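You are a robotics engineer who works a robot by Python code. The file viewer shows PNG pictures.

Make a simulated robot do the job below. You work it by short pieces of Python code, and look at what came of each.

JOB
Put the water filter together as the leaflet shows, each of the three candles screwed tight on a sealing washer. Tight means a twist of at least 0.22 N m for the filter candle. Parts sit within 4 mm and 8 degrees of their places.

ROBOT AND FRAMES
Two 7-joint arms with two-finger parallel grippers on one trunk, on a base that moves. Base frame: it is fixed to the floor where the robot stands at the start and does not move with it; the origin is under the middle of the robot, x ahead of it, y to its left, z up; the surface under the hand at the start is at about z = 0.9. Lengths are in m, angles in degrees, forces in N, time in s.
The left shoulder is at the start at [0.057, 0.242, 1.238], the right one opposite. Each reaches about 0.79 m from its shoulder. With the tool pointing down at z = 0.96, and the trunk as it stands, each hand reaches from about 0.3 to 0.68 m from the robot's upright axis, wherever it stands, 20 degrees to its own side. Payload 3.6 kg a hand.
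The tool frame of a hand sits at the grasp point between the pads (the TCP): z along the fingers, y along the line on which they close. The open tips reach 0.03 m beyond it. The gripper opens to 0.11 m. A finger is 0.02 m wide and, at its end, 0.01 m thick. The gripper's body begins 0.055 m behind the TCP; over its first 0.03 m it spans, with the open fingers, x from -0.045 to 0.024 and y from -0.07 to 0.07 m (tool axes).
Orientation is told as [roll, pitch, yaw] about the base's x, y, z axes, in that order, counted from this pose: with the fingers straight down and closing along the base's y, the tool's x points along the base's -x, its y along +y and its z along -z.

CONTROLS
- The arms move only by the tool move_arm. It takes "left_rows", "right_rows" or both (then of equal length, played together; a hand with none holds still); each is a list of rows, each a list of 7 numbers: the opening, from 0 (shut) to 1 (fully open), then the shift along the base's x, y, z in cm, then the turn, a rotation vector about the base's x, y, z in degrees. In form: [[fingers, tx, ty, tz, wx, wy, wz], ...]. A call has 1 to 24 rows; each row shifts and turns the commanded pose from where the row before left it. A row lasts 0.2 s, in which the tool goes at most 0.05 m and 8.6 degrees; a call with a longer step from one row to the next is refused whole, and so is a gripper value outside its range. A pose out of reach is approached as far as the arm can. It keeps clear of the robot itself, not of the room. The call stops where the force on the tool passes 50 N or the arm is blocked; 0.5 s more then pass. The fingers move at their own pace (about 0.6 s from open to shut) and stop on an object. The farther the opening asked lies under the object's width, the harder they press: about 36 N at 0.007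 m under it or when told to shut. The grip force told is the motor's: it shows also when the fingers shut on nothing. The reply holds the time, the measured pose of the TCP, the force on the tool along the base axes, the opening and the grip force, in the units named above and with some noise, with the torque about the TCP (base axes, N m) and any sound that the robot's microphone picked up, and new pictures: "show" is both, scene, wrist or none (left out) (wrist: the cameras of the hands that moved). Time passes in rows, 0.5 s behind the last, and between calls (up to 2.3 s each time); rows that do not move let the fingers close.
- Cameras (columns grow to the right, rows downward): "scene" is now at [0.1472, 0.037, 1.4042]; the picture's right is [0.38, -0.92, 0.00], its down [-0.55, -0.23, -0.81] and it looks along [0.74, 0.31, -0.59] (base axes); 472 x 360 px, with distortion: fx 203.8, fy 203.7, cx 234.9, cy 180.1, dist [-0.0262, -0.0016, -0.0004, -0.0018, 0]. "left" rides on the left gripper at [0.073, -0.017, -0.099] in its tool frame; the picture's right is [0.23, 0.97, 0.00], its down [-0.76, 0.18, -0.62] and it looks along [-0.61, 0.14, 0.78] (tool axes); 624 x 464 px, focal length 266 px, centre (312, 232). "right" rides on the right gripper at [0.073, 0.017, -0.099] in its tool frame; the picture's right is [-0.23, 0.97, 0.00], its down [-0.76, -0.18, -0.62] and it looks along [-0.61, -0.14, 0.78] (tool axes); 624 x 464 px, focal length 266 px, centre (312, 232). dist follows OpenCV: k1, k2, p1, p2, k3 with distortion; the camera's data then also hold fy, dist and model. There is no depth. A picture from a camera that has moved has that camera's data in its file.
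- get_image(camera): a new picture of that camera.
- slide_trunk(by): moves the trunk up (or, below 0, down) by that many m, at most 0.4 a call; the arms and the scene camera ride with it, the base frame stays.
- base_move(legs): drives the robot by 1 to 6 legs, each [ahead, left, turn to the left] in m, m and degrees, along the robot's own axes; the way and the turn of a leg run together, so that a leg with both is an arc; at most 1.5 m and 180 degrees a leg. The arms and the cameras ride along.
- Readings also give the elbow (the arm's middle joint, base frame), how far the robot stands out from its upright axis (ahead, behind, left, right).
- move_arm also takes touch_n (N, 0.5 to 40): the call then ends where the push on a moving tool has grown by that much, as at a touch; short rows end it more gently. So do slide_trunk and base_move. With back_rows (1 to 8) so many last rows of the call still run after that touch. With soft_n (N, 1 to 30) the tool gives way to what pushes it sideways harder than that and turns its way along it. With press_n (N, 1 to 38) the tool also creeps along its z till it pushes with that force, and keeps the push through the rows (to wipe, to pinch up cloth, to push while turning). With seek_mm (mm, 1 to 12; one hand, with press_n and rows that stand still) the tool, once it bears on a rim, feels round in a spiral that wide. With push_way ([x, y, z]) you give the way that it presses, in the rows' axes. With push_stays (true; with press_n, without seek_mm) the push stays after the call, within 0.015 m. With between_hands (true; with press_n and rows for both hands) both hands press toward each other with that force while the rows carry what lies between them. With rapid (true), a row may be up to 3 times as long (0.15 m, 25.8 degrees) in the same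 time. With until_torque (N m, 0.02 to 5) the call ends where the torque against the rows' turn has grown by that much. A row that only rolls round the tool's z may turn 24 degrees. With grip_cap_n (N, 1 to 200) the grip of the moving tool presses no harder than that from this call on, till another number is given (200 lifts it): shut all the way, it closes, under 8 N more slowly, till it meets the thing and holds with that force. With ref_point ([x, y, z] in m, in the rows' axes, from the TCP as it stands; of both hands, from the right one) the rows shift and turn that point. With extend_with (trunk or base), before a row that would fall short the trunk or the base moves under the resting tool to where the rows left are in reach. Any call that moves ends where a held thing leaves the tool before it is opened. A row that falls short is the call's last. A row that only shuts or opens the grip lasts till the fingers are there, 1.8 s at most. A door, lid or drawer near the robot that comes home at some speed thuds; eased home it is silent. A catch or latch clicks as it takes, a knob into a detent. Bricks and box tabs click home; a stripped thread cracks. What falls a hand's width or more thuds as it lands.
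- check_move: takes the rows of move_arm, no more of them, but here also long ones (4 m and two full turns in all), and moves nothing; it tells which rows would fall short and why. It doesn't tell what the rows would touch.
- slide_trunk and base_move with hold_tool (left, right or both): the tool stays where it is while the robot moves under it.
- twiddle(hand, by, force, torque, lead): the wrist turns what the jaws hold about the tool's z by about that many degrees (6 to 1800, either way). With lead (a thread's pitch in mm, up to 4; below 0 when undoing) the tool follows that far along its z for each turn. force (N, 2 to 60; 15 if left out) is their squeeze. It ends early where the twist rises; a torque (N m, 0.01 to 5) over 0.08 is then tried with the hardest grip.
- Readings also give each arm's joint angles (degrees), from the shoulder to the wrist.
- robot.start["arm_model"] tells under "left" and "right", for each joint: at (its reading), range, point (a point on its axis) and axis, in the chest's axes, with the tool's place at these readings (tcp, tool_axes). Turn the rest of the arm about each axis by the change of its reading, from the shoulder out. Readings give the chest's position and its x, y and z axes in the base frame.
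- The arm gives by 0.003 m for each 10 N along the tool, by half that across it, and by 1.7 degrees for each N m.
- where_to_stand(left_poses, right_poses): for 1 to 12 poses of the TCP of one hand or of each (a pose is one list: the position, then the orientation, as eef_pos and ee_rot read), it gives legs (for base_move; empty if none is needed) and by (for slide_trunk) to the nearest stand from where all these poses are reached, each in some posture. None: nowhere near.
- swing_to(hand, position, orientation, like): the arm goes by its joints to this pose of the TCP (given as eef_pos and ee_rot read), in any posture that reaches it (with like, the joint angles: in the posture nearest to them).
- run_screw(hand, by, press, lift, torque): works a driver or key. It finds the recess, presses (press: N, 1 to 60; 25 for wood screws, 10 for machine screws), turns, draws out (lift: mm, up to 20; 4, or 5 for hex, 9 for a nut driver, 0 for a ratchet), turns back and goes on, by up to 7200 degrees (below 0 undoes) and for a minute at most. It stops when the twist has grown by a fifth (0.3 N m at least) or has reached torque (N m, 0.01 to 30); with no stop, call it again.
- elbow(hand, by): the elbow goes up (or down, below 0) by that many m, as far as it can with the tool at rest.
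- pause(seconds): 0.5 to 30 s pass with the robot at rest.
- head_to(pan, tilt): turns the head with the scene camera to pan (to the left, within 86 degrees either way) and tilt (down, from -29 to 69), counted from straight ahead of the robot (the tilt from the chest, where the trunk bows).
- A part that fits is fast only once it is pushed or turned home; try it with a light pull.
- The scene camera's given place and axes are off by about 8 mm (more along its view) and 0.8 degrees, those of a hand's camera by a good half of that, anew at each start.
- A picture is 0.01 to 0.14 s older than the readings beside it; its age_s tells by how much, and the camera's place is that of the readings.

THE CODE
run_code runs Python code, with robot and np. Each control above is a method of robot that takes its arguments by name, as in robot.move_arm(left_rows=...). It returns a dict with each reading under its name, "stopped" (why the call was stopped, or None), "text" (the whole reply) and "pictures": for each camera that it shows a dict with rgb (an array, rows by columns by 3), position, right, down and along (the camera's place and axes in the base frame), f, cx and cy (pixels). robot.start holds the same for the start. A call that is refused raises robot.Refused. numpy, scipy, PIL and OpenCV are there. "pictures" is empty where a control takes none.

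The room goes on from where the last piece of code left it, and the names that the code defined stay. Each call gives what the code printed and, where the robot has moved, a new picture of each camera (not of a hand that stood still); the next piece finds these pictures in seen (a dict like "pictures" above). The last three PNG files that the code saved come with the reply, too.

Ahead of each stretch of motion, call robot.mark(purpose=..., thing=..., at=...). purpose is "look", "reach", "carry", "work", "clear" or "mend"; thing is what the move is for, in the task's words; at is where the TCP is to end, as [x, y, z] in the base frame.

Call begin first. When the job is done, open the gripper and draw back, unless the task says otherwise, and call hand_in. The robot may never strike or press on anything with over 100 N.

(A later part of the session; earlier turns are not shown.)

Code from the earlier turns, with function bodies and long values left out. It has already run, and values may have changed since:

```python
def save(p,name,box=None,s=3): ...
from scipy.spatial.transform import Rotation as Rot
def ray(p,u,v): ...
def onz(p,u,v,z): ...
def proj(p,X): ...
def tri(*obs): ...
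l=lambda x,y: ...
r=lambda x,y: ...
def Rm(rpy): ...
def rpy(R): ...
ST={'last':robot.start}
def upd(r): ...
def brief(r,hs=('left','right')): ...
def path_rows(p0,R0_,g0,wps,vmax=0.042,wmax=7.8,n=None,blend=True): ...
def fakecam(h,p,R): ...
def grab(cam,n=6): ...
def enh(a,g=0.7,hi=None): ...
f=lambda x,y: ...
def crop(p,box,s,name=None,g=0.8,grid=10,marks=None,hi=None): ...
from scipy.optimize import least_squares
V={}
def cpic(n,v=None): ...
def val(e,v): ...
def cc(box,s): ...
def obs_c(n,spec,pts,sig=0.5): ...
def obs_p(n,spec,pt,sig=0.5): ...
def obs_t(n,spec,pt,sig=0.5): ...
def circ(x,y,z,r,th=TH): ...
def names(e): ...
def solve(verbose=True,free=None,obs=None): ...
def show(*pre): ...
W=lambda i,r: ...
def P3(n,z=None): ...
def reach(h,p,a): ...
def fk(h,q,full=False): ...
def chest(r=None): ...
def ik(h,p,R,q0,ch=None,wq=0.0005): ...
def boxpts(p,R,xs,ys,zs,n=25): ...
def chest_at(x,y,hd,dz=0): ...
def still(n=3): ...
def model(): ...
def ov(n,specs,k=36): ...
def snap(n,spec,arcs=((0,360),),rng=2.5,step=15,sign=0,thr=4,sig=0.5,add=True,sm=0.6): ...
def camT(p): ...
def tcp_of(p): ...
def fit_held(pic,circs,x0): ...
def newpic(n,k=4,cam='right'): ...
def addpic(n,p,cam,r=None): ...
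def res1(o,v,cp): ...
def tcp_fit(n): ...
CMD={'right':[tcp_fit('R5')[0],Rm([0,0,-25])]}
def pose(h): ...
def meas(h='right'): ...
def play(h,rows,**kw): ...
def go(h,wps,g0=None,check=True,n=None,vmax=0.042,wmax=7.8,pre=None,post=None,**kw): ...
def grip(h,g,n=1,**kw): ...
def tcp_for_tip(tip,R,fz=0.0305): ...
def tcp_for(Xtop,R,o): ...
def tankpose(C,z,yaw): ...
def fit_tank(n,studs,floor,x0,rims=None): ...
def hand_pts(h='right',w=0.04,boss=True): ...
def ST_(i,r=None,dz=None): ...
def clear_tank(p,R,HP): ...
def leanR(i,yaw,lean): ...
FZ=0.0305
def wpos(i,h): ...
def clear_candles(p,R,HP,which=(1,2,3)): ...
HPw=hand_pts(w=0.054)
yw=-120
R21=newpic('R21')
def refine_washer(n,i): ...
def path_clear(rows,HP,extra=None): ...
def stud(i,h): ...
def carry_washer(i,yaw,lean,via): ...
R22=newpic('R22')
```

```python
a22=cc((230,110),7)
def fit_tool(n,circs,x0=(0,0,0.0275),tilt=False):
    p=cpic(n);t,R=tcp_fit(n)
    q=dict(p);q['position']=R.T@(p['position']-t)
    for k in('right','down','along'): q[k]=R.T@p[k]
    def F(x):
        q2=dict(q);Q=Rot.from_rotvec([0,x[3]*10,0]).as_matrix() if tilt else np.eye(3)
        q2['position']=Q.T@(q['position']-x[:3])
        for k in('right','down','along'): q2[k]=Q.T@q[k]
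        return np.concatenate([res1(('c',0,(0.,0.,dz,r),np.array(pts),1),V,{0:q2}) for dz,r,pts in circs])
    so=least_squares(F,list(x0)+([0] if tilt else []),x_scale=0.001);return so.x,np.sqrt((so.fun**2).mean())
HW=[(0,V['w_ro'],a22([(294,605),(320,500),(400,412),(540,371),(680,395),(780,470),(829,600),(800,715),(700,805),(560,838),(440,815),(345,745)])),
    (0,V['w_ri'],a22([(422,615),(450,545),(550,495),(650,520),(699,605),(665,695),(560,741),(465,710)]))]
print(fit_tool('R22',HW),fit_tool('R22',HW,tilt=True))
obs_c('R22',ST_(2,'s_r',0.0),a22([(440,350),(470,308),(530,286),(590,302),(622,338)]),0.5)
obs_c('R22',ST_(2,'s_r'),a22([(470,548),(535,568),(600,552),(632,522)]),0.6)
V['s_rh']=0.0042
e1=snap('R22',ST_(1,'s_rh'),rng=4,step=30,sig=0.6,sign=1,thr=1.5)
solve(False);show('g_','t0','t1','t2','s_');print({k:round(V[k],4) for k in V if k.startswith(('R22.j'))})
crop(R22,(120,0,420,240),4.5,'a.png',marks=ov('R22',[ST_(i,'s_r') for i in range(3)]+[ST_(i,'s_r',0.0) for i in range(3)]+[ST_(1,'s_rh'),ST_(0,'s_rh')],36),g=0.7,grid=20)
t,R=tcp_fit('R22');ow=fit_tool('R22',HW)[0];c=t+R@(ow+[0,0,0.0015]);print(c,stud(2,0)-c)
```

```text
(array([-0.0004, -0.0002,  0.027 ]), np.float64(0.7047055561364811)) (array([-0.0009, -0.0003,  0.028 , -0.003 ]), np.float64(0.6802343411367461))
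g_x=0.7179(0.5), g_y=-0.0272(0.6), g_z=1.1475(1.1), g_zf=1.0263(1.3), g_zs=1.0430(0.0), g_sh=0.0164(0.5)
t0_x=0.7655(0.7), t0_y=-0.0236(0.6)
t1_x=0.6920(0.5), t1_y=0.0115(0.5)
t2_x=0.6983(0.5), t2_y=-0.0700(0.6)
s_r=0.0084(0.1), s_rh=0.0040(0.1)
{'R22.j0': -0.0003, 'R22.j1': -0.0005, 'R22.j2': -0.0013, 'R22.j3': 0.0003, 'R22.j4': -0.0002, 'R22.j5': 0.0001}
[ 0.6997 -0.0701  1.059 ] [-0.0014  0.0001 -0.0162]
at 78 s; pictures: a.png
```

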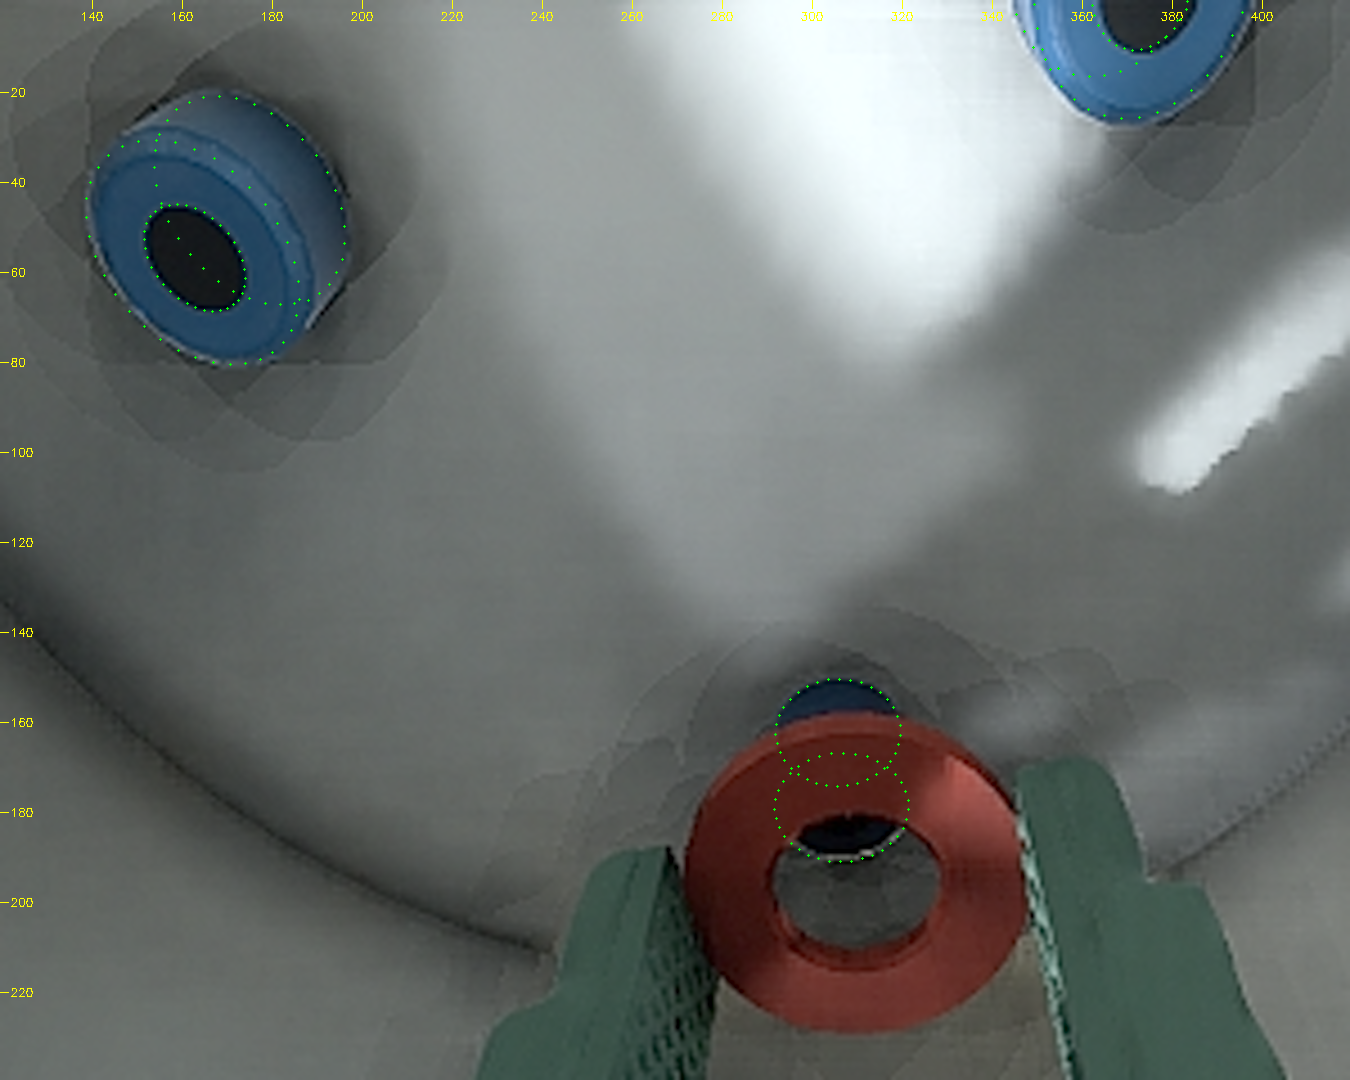

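```python
def lower_washer(n,i,ow,hgt=0.0065):
    t,R=tcp_fit(n);c=t+R@(ow+[0,0,0.0015]);d=stud(i,0)-c;dz=V['g_zf']+hgt-c[2]
    CMD['right'][0]=t
    rows=[[0,d[0]*100,d[1]*100,-0.5,0,0,0],[0,0,0,-0.5,0,0,0]]+[[0,0,0,(dz*100+1.0)/4,0,0,0]]*4
    cl=path_clear(rows,hand_pts(w=0.05));print(d,dz,cl);assert min(cl.values())>3
    return play('right',rows,touch_n=3)
r_=lower_washer('R22',2,ow)
R23=newpic('R23');crop(R23,(230,110,400,260),7,'a.png',marks=ov('R23',[ST_(2,'s_r')],36),g=0.7)
```

```text
[-0.0014  0.0001 -0.0162] -0.02613191833638706 {'body': 10.0, 'boss': 6.4, 'fing': 21.8, 'cam': 11.0, 'collar': 37.4}
t 79.7 stopped stopped in row 6 (right hand): the force on the tool changed by as much as was asked; the commanded pose now lies on the row's line, as far along as the tool got
right pos [0.6991, -0.0647, 1.0628] rot [0.1, -10.0, -114.9] F [-0.5, -1.0, 1.5] T [-0.01, 0.0, 0.02] w 0.0383 gf 8.1 
   q [62.8, 75.3, -69.3, 80.2, -135.9, 108.6, -65.5] elb [0.46, -0.1703, 1.2996]
  >> right joints allow a turn about the tool's z of: [250.0, -110.0] | stopped in row 6 (right hand): the force on the tool changed by as much as was asked; the commanded pose now lies on the row's line, as far along as the tool got
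at 80 s; pictures: scene, right, a.png
```

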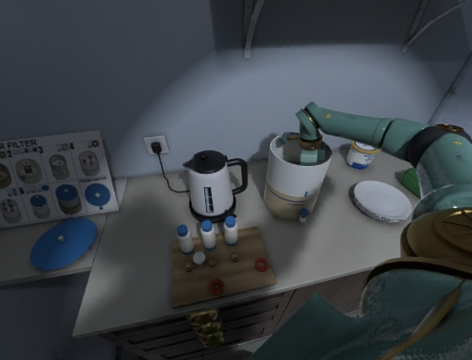

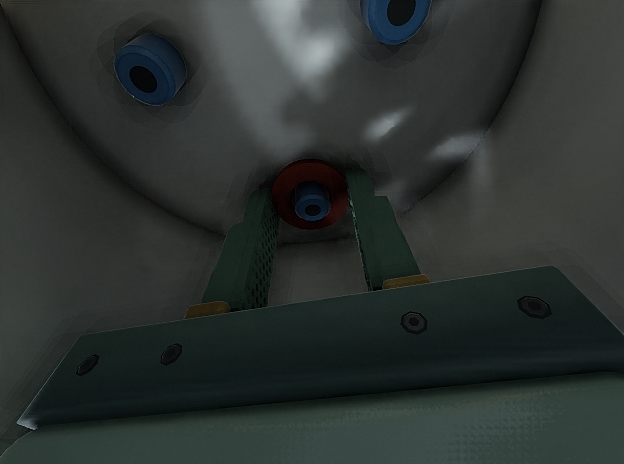

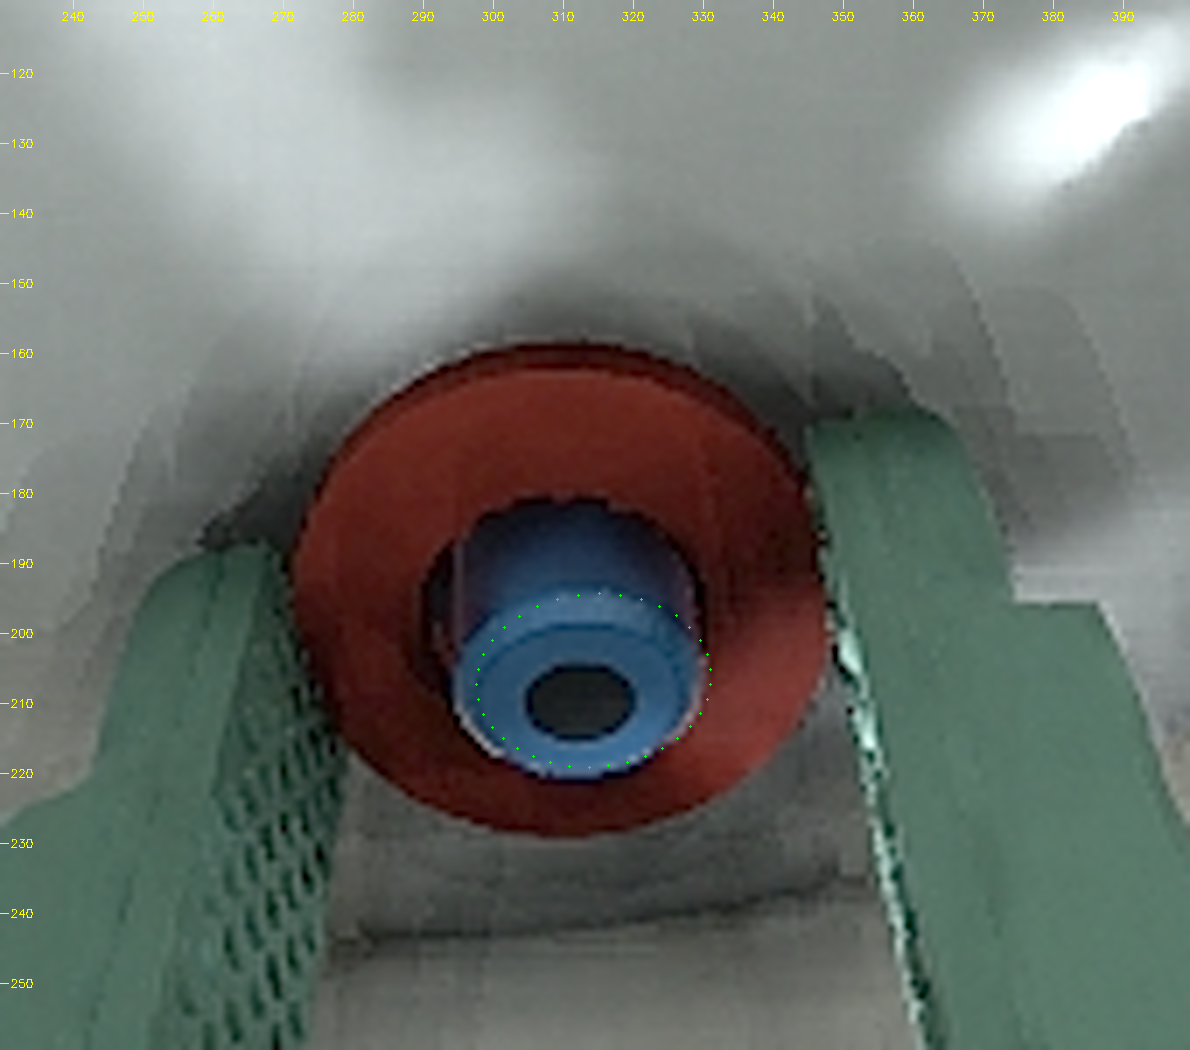

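```python
def leave_and_reach(i,yaw,via,gopen=0.46):
    p0,R0_=pose('right')
    wps=[(p0+[0,0,0.07],R0_,gopen)]+via+[(wpos(i,0.07),Rm([0,0,yaw]),0.48),(wpos(i,0.018),Rm([0,0,yaw]),0.48)]
    pre=[[gopen,0,0,0,0,0,0]]*2
    rows=pre+path_rows(p0,R0_,gopen,wps,vmax=0.042)
    c=path_clear(rows,hand_pts(w=0.052));print(len(rows),c,clear_candles(wpos(i,0),Rm([0,0,yaw]),HPw))
    assert min(c.values())>4
    robot.mark(purpose='reach',thing='sealing washer',at=list(wpos(i,0)))
    return go('right',wps,pre=pre,vmax=0.042)
leave_and_reach(1,-165,[(np.array([0.69,-0.045,1.205]),leanR(2,-119,6),0.47),(np.array([0.585,0.045,1.205]),Rm([0,0,-138]),0.48),(np.array([0.485,0.12,1.09]),Rm([0,0,-160]),0.48)])
R24=newpic('R24');crop(R24,(180,60,440,290),5,'a.png',marks=ov('R24',[W(1,'w_ro'),W(1,'w_ri')],36),g=0.7)
```

```text
18 {'body': 9.5, 'boss': 5.8, 'fing': 20.7, 'cam': 12.8, 'collar': 38.4} 51.3
t 84.5 stopped None
right pos [0.4689, 0.1319, 0.9561] rot [0.0, -0.2, -165.1] F [-0.3, 0.4, 0.5] T [0.01, -0.03, -0.02] w 0.058 gf 0.1 
   q [40.5, 65.6, -73.3, 126.8, -153.0, 92.8, 49.0] elb [0.4554, -0.147, 1.2249]
  >> right joints allow a turn about the tool's z of: [130.0, -250.0]
   cmd [0.4685 0.1318 0.9565] meas-cmd mm [ 0.4 -0.  -0.5] deg [-0.06  0.22 -0.08]
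at 84 s; pictures: scene, right, a.png
```

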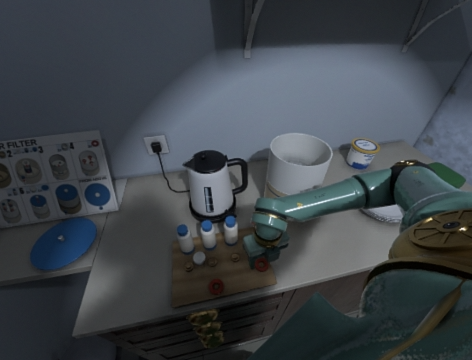

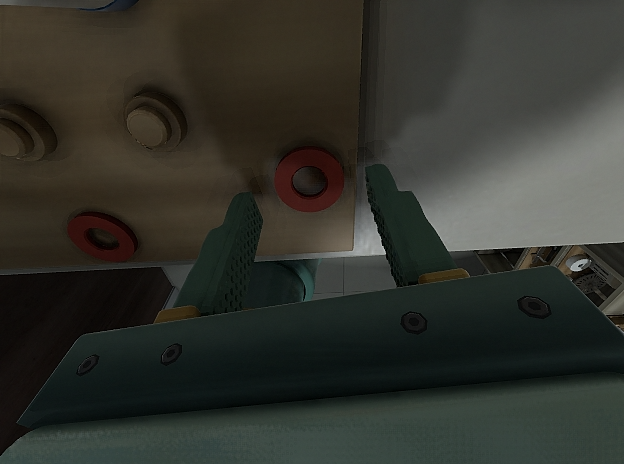

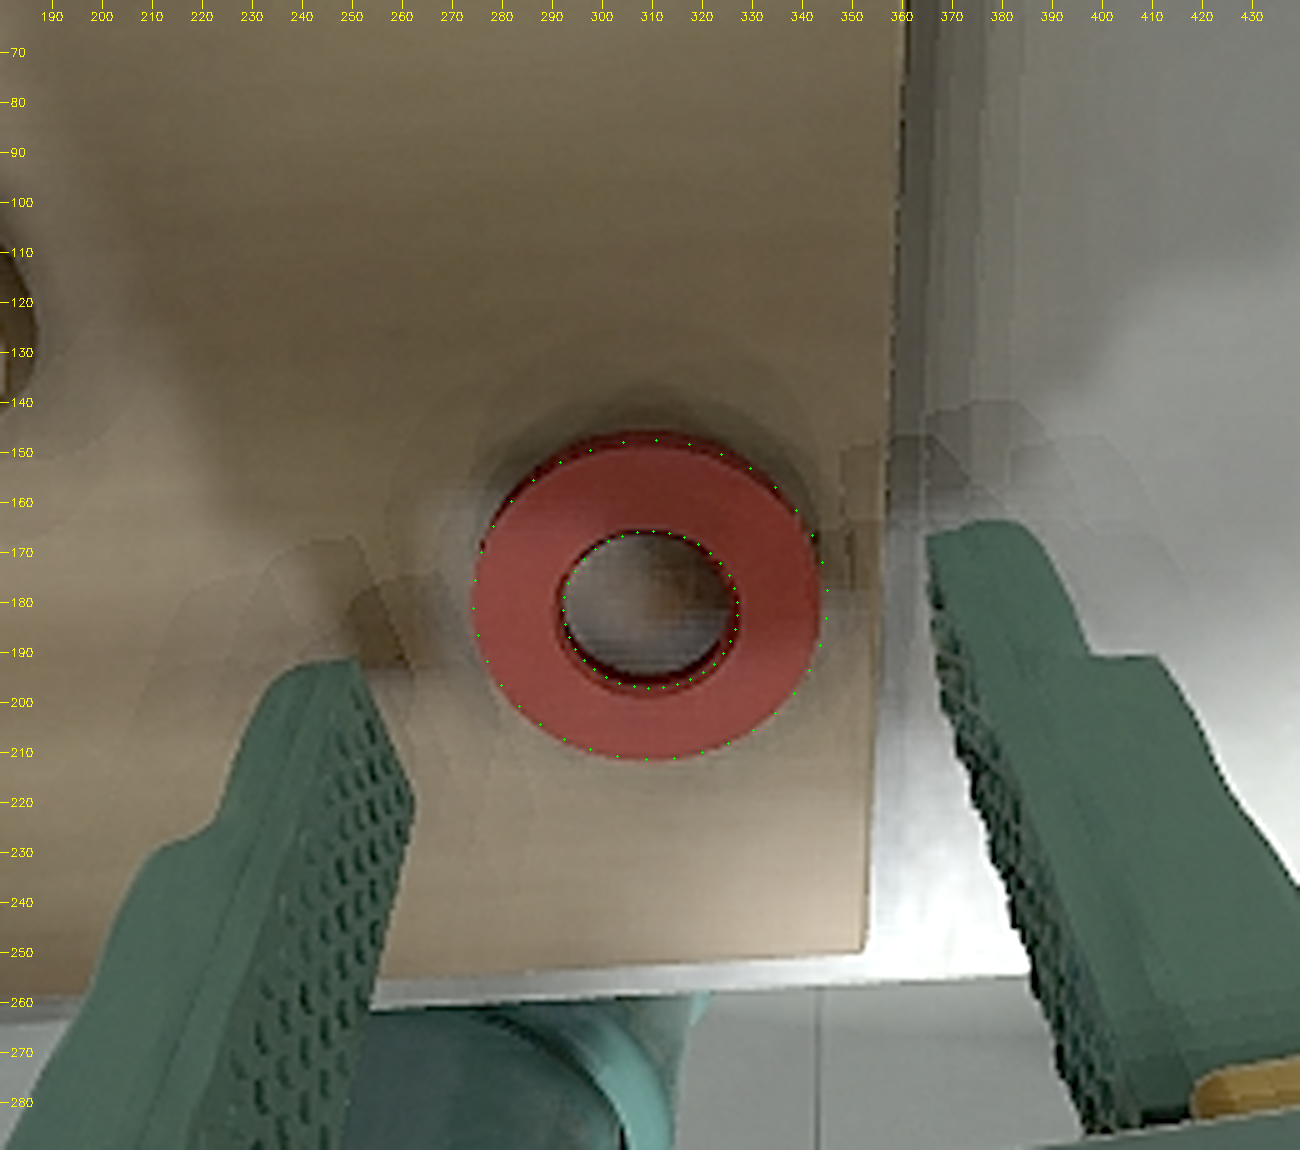

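```python
_pr=path_rows
def path_rows(p0,R0_,g0,wps,**kw):
    rows=_pr(p0,R0_,g0,wps,**kw);cur=g0;gl=rows[-1][0]
    for r in rows:
        if abs(r[0]-cur)>=0.04: cur=gl if abs(r[0]-gl)<0.04 else r[0]
        r[0]=float(cur)
    return rows
refine_washer('R24',1)
r_=go('right',[(wpos(1,0.005),[0,0,-165],0.425)],g0=0.425,n=2,post=[[0.425,0,0,-0.2,0,0,0]]*5,touch_n=3)
tipz=CMD['right'][0][2]-FZ;print('tip z',tipz,'zb',V['zb'])
assert r_['stopped'] and tipz<V['zb']+0.0018
grip('right',0,grip_cap_n=10)
assert 0.036<ST['last']['right_width']<0.043
carry_washer(0,-172,9,[(np.array([0.50,0.115,1.07]),Rm([0,0,-166]),0),(np.array([0.60,0.055,1.195]),leanR(0,-169,3),0),(np.array([0.725,-0.008,1.205]),leanR(0,-172,8),0)])
R25=newpic('R25');crop(R25,(230,110,400,260),7,'a.png',marks=ov('R25',[ST_(0,'s_r'),ST_(0,'s_r',0.0)],36),g=0.7)
```

```text
washer 0.46837631238217614 0.13192294168763982 tcp [0.4692 0.1315 0.9562] cmd [0.4685 0.1318 0.9565]
t 86.4 stopped stopped in row 7 (right hand): the force on the tool changed by as much as was asked; the commanded pose now lies on the row's line, as far along as the tool got
right pos [0.4685, 0.1332, 0.9378] rot [0.0, -0.3, -165.1] F [1.2, 0.4, -0.5] T [-0.02, 0.0, 0.01] w 0.0506 gf 2.6 
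   q [38.8, 64.0, -73.9, 124.1, -154.2, 90.7, 49.4] elb [0.4555, -0.1394, 1.215]
  >> right joints allow a turn about the tool's z of: [130.0, -250.0] | stopped in row 7 (right hand): the force on the tool changed by as much as was asked; the commanded pose now lies on the row's line, as far along as the tool got
tip z 0.9077179262275146 zb 0.9079788999994276
t 87.6 stopped None
right pos [0.468, 0.133, 0.9377] rot [0.1, -0.3, -165.1] F [-0.1, -1.0, 1.0] T [0.03, -0.01, -0.01] w 0.0389 gf 10.2 
   q [38.7, 64.0, -73.9, 124.2, -154.3, 90.8, 49.5] elb [0.4555, -0.1394, 1.215]
  >> right joints allow a turn about the tool's z of: [130.0, -250.0]
   cmd [0.4684 0.1331 0.9382] meas-cmd mm [-0.5 -0.2 -0.1] deg [-0.08 -0.01  0.  ]
16 {'body': 7.7, 'boss': 47.8, 'fing': 17.3, 'cam': 44.1, 'collar': 55.7}
t 91.3 stopped None
right pos [0.7606, -0.0249, 1.0869] rot [0.7, 9.3, -171.7] F [-0.3, 0.0, -0.4] T [-0.05, -0.02, 0.01] w 0.0388 gf 10.7 
   q [58.4, 71.1, -55.7, 76.3, -134.2, 96.8, -5.4] elb [0.4736, -0.1566, 1.2849]
  >> right joints allow a turn about the tool's z of: [190.0, -170.0]
   cmd [ 0.7608 -0.0239  1.0869] meas-cmd mm [ 0.6 -1.   0.8] deg [ 0.01 -0.32  0.18]
at 91 s; pictures: scene, right, a.png
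```

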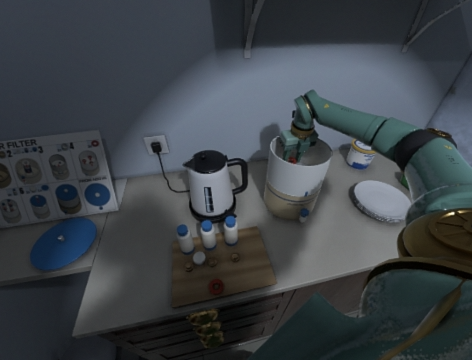

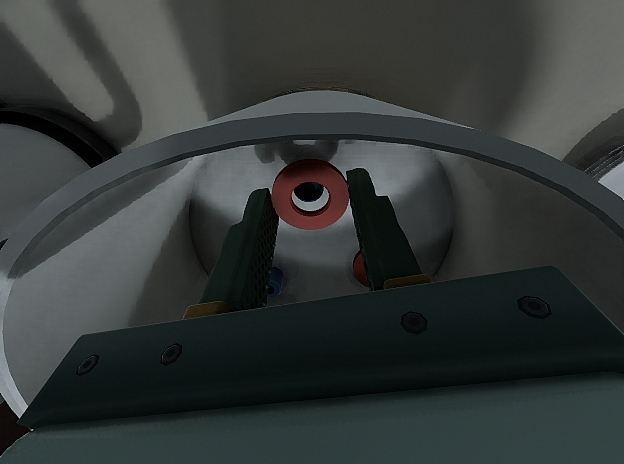

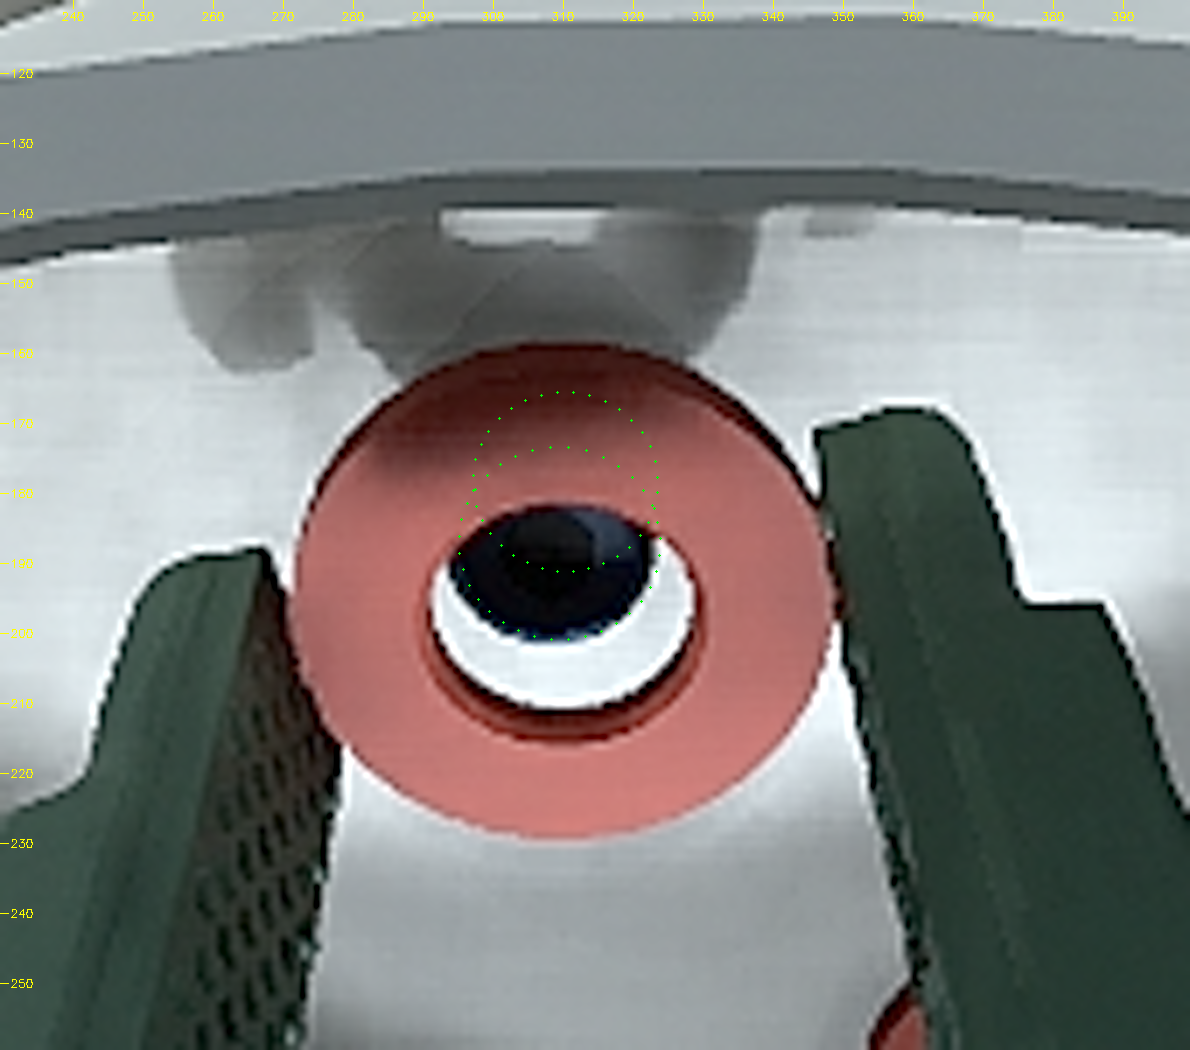

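```python
obs_c('R25',ST_(0,'s_r'),a22([(449,570),(480,618),(555,642),(625,615),(655,555)]),0.4)
solve(False);print({k:round(V[k],4) for k in V if k.startswith(('R25.j'))})
r_=lower_washer('R25',0,ow,hgt=0.007)
R26=newpic('R26');crop(R26,(230,110,400,260),7,'a.png',marks=ov('R26',[ST_(0,'s_r')],36),g=0.7)
```

```text
{'R25.j0': 0.0004, 'R25.j1': -0.0002, 'R25.j2': 0.0002, 'R25.j3': 0.0001, 'R25.j4': 0.0002, 'R25.j5': 0.0}
[-0.0009  0.0014 -0.0169] -0.026101673210013665 {'body': 6.4, 'boss': 46.5, 'fing': 18.6, 'cam': 22.3, 'collar': 35.0}
t 92.9 stopped None
right pos [0.7603, -0.0232, 1.0609] rot [0.6, 9.4, -171.9] F [0.8, 0.1, 0.7] T [0.03, -0.02, 0.0] w 0.039 gf 10.6 
   q [55.1, 70.1, -55.6, 75.3, -133.2, 92.4, -3.4] elb [0.4683, -0.1529, 1.2767]
  >> right joints allow a turn about the tool's z of: [190.0, -170.0]
   cmd [ 0.7613 -0.0239  1.062 ] meas-cmd mm [-0.9  0.7 -1. ] deg [ 0.05 -0.38  0.08]
at 93 s; pictures: scene, right, a.png
```

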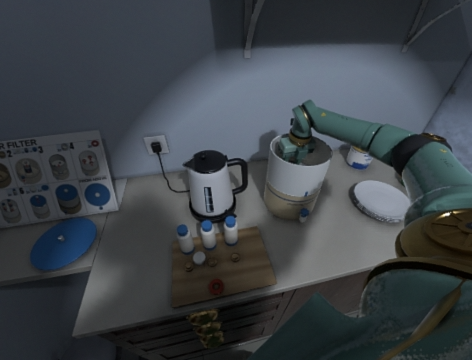

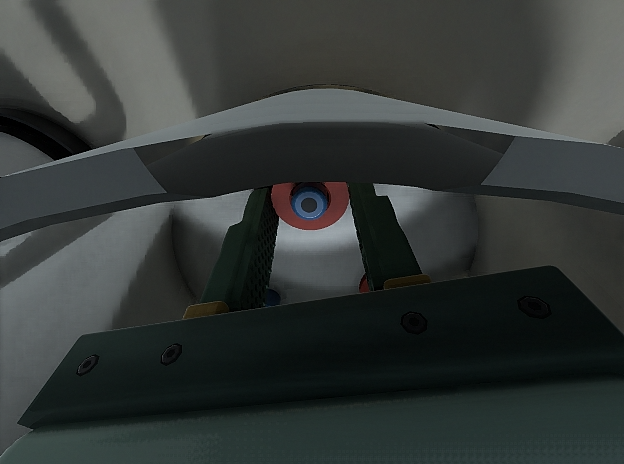

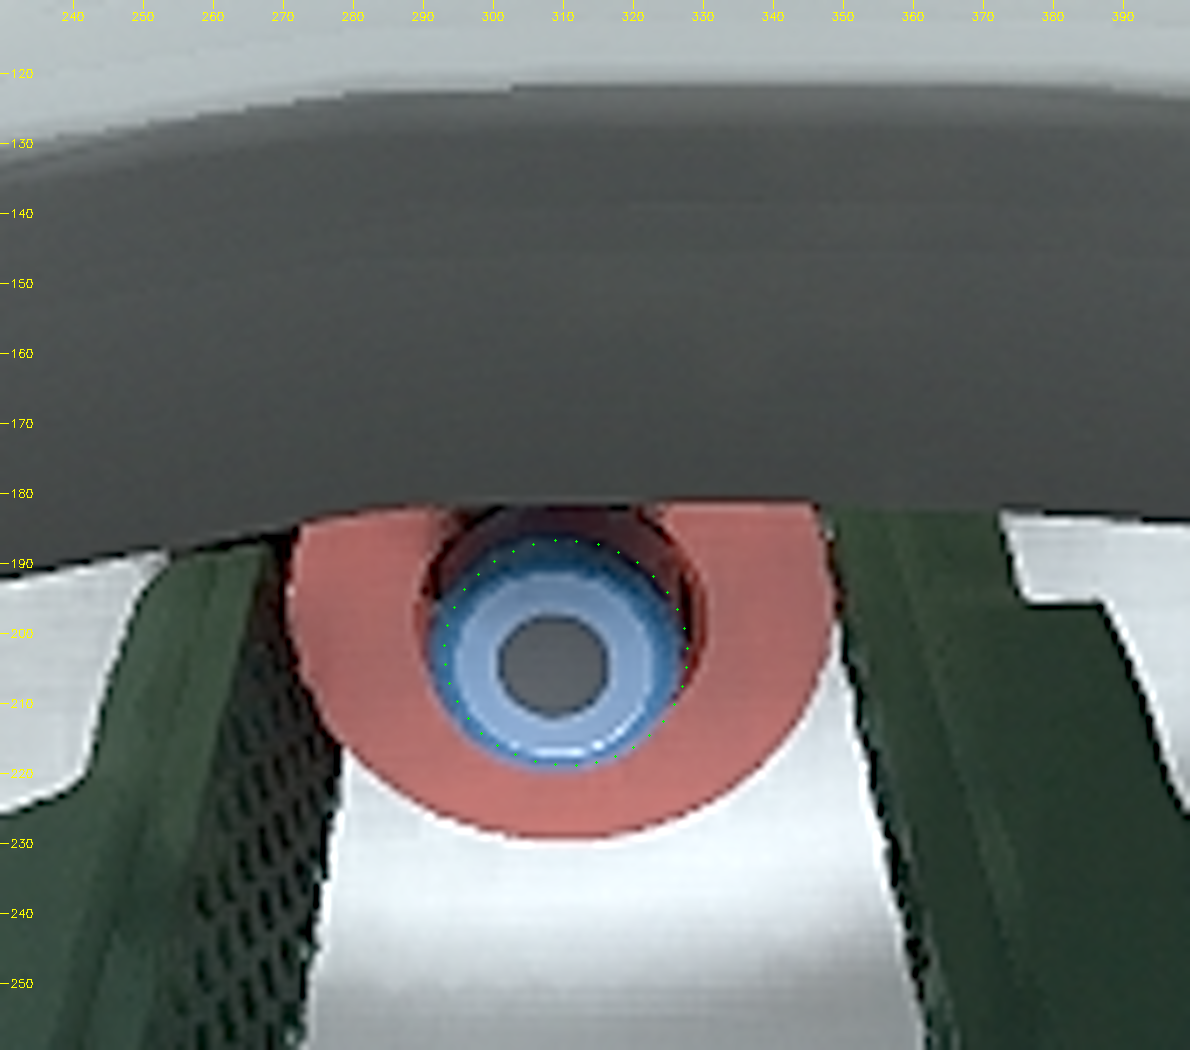

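```python
def leave_and_reach(i,yaw,via,gopen=0.44):
    p0,R0_=pose('right')
    wps=[(p0+[0,0,0.07],R0_,gopen)]+[(a,b,gopen) for a,b in via]+[(wpos(i,0.07),Rm([0,0,yaw]),gopen),(wpos(i,0.018),Rm([0,0,yaw]),gopen)]
    pre=[[gopen,0,0,0,0,0,0]]*2
    rows=pre+path_rows(p0,R0_,gopen,wps,vmax=0.042)
    c=path_clear(rows,hand_pts(w=0.052));print(len(rows),c,clear_candles(wpos(i,0),Rm([0,0,yaw]),HPw))
    assert min(c.values())>4
    robot.mark(purpose='reach',thing='sealing washer',at=list(wpos(i,0)))
    return go('right',wps,pre=pre,vmax=0.042)
leave_and_reach(2,-72,[(np.array([0.74,-0.012,1.205]),leanR(0,-164,5)),(np.array([0.575,0.10,1.205]),Rm([0,0,-125])),(np.array([0.445,0.24,1.10]),Rm([0,0,-84]))])
R27=newpic('R27');crop(R27,(180,60,440,290),5,'a.png',marks=ov('R27',[W(2,'w_ro'),W(2,'w_ri')],36),g=0.7)
```

```text
21 {'body': 7.2, 'boss': 47.0, 'fing': 18.7, 'cam': 22.3, 'collar': 35.0} 50.7
t 97.9 stopped None
right pos [0.4197, 0.2697, 0.9563] rot [-0.2, 0.0, -71.7] F [0.4, 0.3, 0.1] T [0.04, -0.03, 0.02] w 0.0482 gf 0.0 
   q [57.9, 38.9, -90.3, 118.7, -155.6, 101.1, -28.0] elb [0.5032, -0.0026, 1.1921]
  >> right joints allow a turn about the tool's z of: [210.0, -190.0]
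   cmd [0.4217 0.2685 0.9565] meas-cmd mm [-1.5  1.3 -0.8] deg [-0.05  0.15  0.25]
at 98 s; pictures: scene, right, a.png
```

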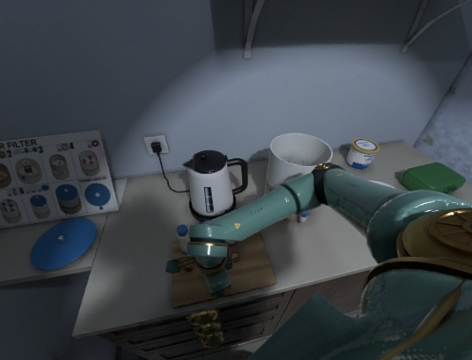

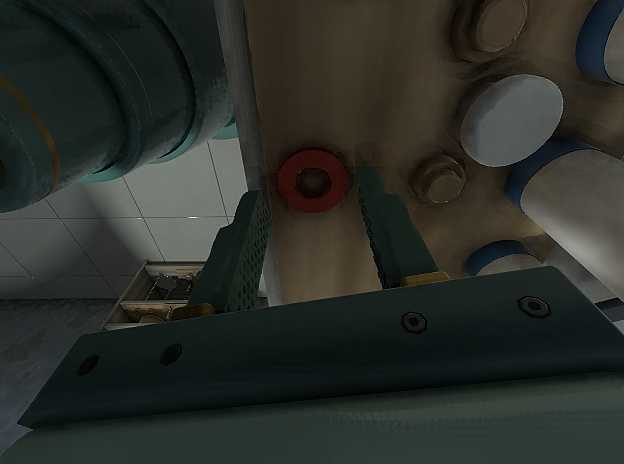

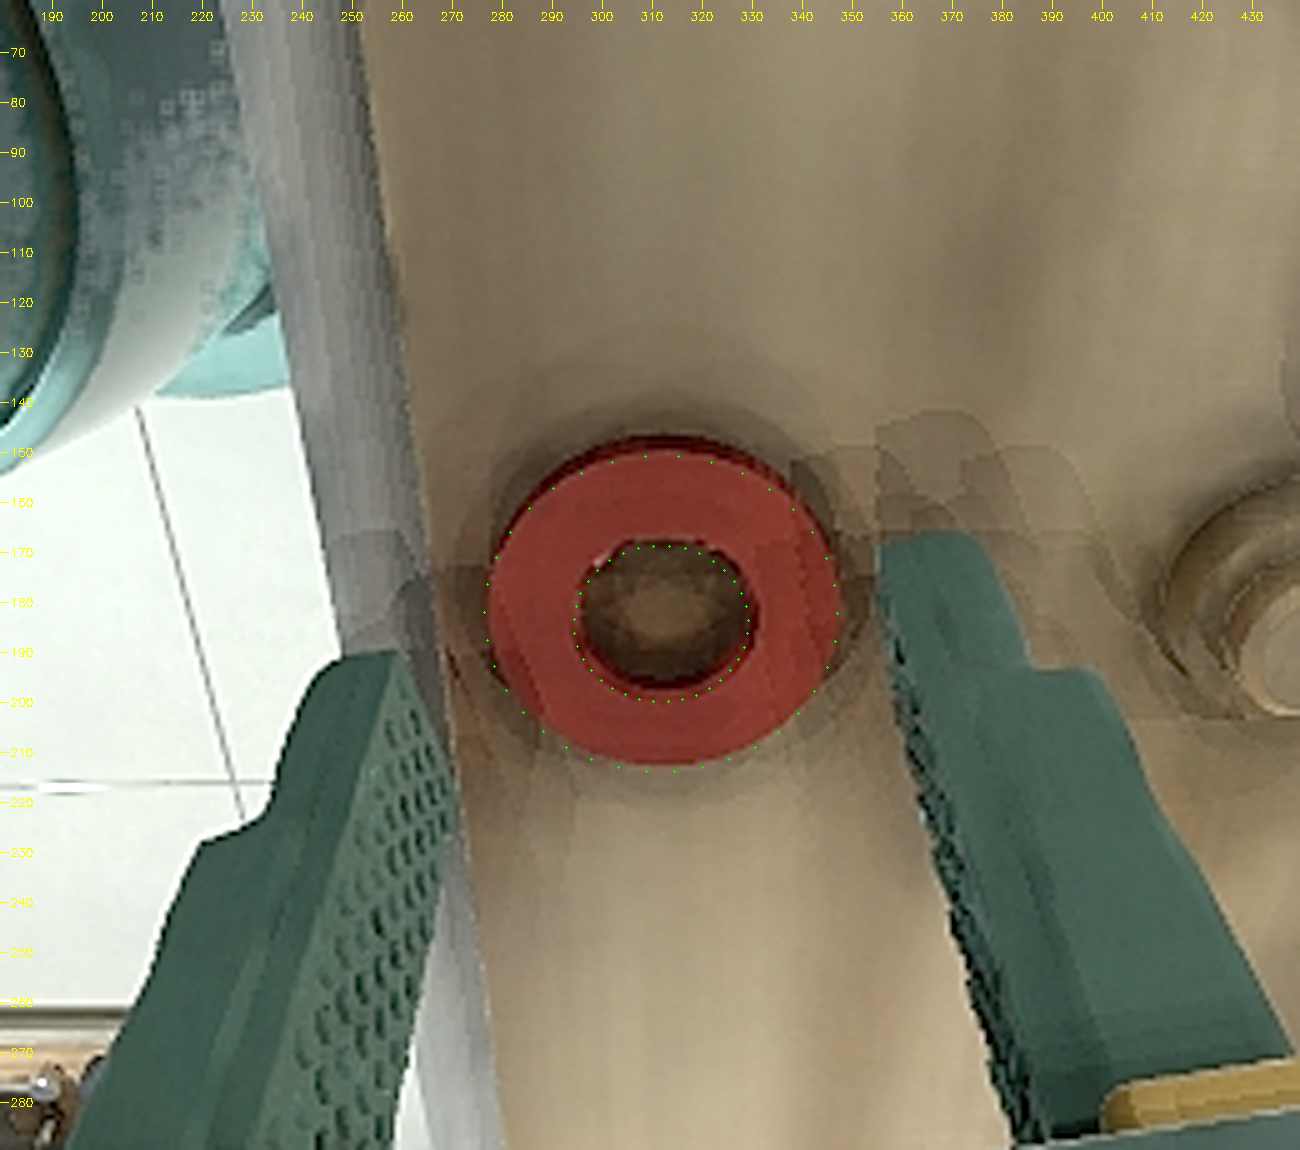

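```python
refine_washer('R27',2)
r_=go('right',[(wpos(2,0.005),[0,0,-72],0.44)],n=2,post=[[0.44,0,0,-0.2,0,0,0]]*5,touch_n=3)
tipz=CMD['right'][0][2]-FZ;print('tip z',tipz,'zb',V['zb'])
assert r_['stopped'] and tipz<V['zb']+0.0018
grip('right',0,grip_cap_n=10)
assert 0.036<ST['last']['right_width']<0.043
carry_washer(1,-57,8,[(np.array([0.465,0.23,1.08]),Rm([0,0,-70]),0),(np.array([0.595,0.10,1.195]),leanR(1,-62,3),0),(np.array([0.675,0.025,1.205]),leanR(1,-57,7),0)])
R28=newpic('R28');crop(R28,(230,110,400,260),7,'a.png',marks=ov('R28',[ST_(1,'s_r'),ST_(1,'s_r',0.0)],36),g=0.7)
```

```text
washer 0.42173902312161177 0.2685268470191277 tcp [0.4204 0.2694 0.9557] cmd [0.4217 0.2685 0.9565]
t 99.8 stopped stopped in row 6 (right hand): the force on the tool changed by as much as was asked; the commanded pose now lies on the row's line, as far along as the tool got
right pos [0.4215, 0.2685, 0.9377] rot [-0.2, 0.0, -71.8] F [-1.0, -0.9, 0.7] T [-0.03, -0.03, 0.02] w 0.0481 gf 0.0 
   q [57.8, 38.5, -93.0, 116.3, -155.1, 97.0, -26.4] elb [0.5027, -0.0037, 1.1931]
  >> right joints allow a turn about the tool's z of: [210.0, -190.0] | stopped in row 6 (right hand): the force on the tool changed by as much as was asked; the commanded pose now lies on the row's line, as far along as the tool got
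tip z 0.907450309862712 zb 0.9079331903149545
t 100.7 stopped None
right pos [0.4211, 0.269, 0.9377] rot [-0.1, 0.0, -71.8] F [-0.4, 0.3, 0.2] T [0.0, 0.0, 0.03] w 0.0386 gf 9.7 
   q [57.8, 38.4, -93.0, 116.3, -155.2, 97.1, -26.3] elb [0.5005, 0.0009, 1.1882]
  >> right joints allow a turn about the tool's z of: [210.0, -190.0]
   cmd [0.4217 0.2687 0.938 ] meas-cmd mm [-0.  -0.4 -0.9] deg [-0.01 -0.04 -0.01]
17 {'body': 8.6, 'boss': 49.1, 'fing': 15.2, 'cam': 43.0, 'collar': 54.9}
t 104.6 stopped None
right pos [0.6935, 0.0065, 1.0874] rot [0.0, 8.1, -57.2] F [0.9, -0.2, -0.1] T [-0.01, -0.04, 0.0] w 0.0385 gf 9.5 
   q [78.2, 75.8, -84.0, 83.8, -114.2, 97.5, -115.9] elb [0.4649, -0.1677, 1.3211]
  >> right joints allow a turn about the tool's z of: [290.0, -50.0]
   cmd [0.6944 0.0082 1.0873] meas-cmd mm [-0.5 -1.1  0.3] deg [ 0.15  0.   -0.28]
at 105 s; pictures: scene, right, a.png
```

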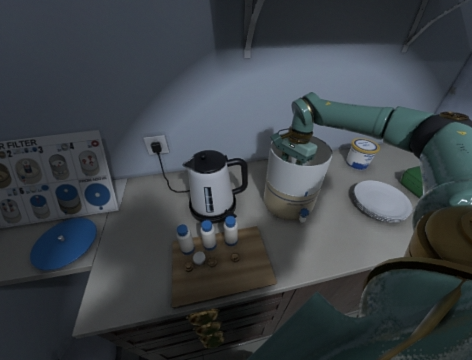

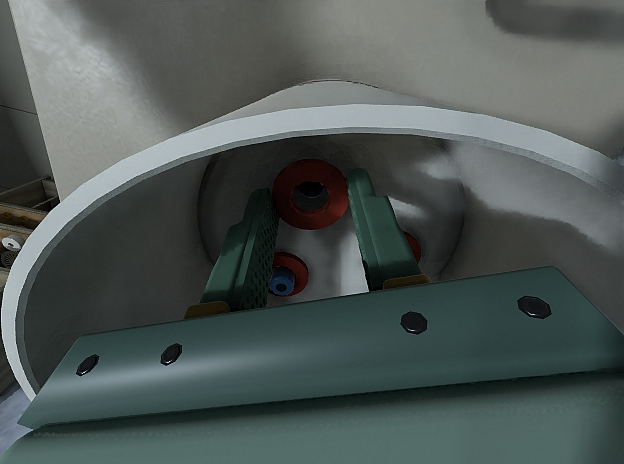

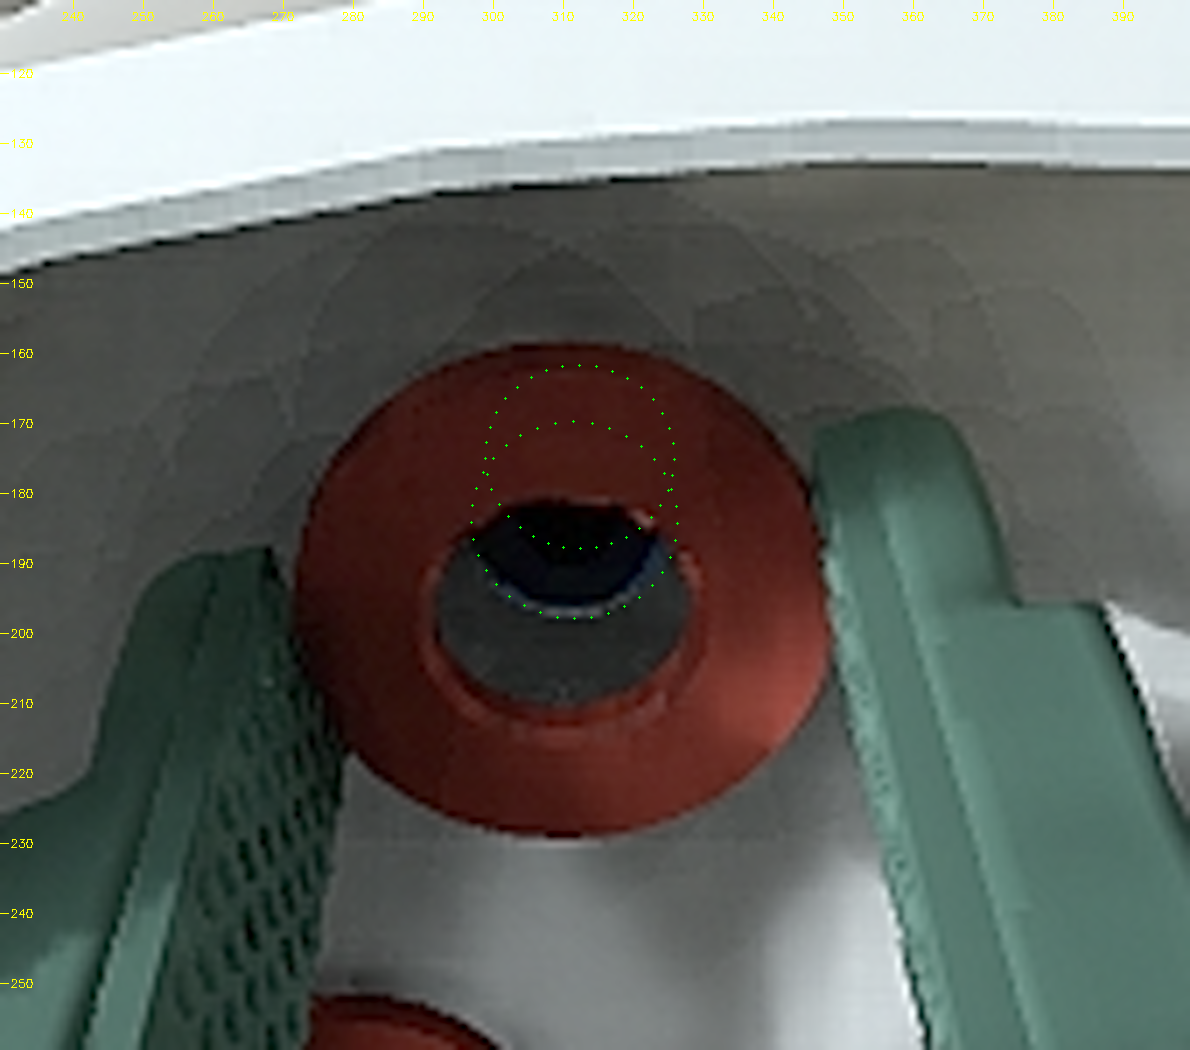

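```python
obs_c('R28',ST_(1,'s_r'),a22([(474,545),(505,592),(570,618),(635,595),(672,545)]),0.4)
snap('R28',ST_(2,'s_rh'),rng=2.5,step=45,sig=0.7,sign=1,thr=1.5)
solve(False);print({k:round(V[k],4) for k in V if k.startswith(('R28.j'))})
r_=lower_washer('R28',1,ow,hgt=0.0068)
R29=newpic('R29');crop(R29,(230,110,400,260),7,'a.png',marks=ov('R29',[ST_(1,'s_r')],36),g=0.7)
S7=newpic('S7',4,'scene')
crop(S7,(200,0,472,110),5,'b.png',g=0.6)
show('c')
```

```text
{'R28.j0': 0.0002, 'R28.j1': 0.0001, 'R28.j2': 0.0002, 'R28.j3': -0.0, 'R28.j4': 0.0005, 'R28.j5': -0.0006}
[-0.0002  0.0013 -0.0162] -0.025795093950276682 {'body': 8.4, 'boss': 49.1, 'fing': 21.5, 'cam': 21.4, 'collar': 33.7}
t 106.2 stopped None
right pos [0.6937, 0.0088, 1.0612] rot [-0.1, 8.1, -57.2] F [-1.1, 0.4, 0.6] T [0.01, 0.0, 0.0] w 0.0385 gf 8.8 
   q [74.7, 74.9, -84.2, 82.8, -112.6, 92.7, -114.4] elb [0.4712, -0.1641, 1.3123]
  >> right joints allow a turn about the tool's z of: [290.0, -50.0]
   cmd [0.6943 0.0087 1.0618] meas-cmd mm [-0.2 -0.2 -0.7] deg [ 0.07  0.03 -0.21]
c1_x=0.5618(0.4), c1_y=0.2143(0.4), c2_x=0.5547(0.4), c2_y=0.2837(0.4), c3_x=0.5478(0.4), c3_y=0.3530(0.4), c_z=1.0172(0.8), c_r=0.0212(0.2), c_rk=0.0146(0.2)
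at 106 s; pictures: scene, right, a.png, b.png
```

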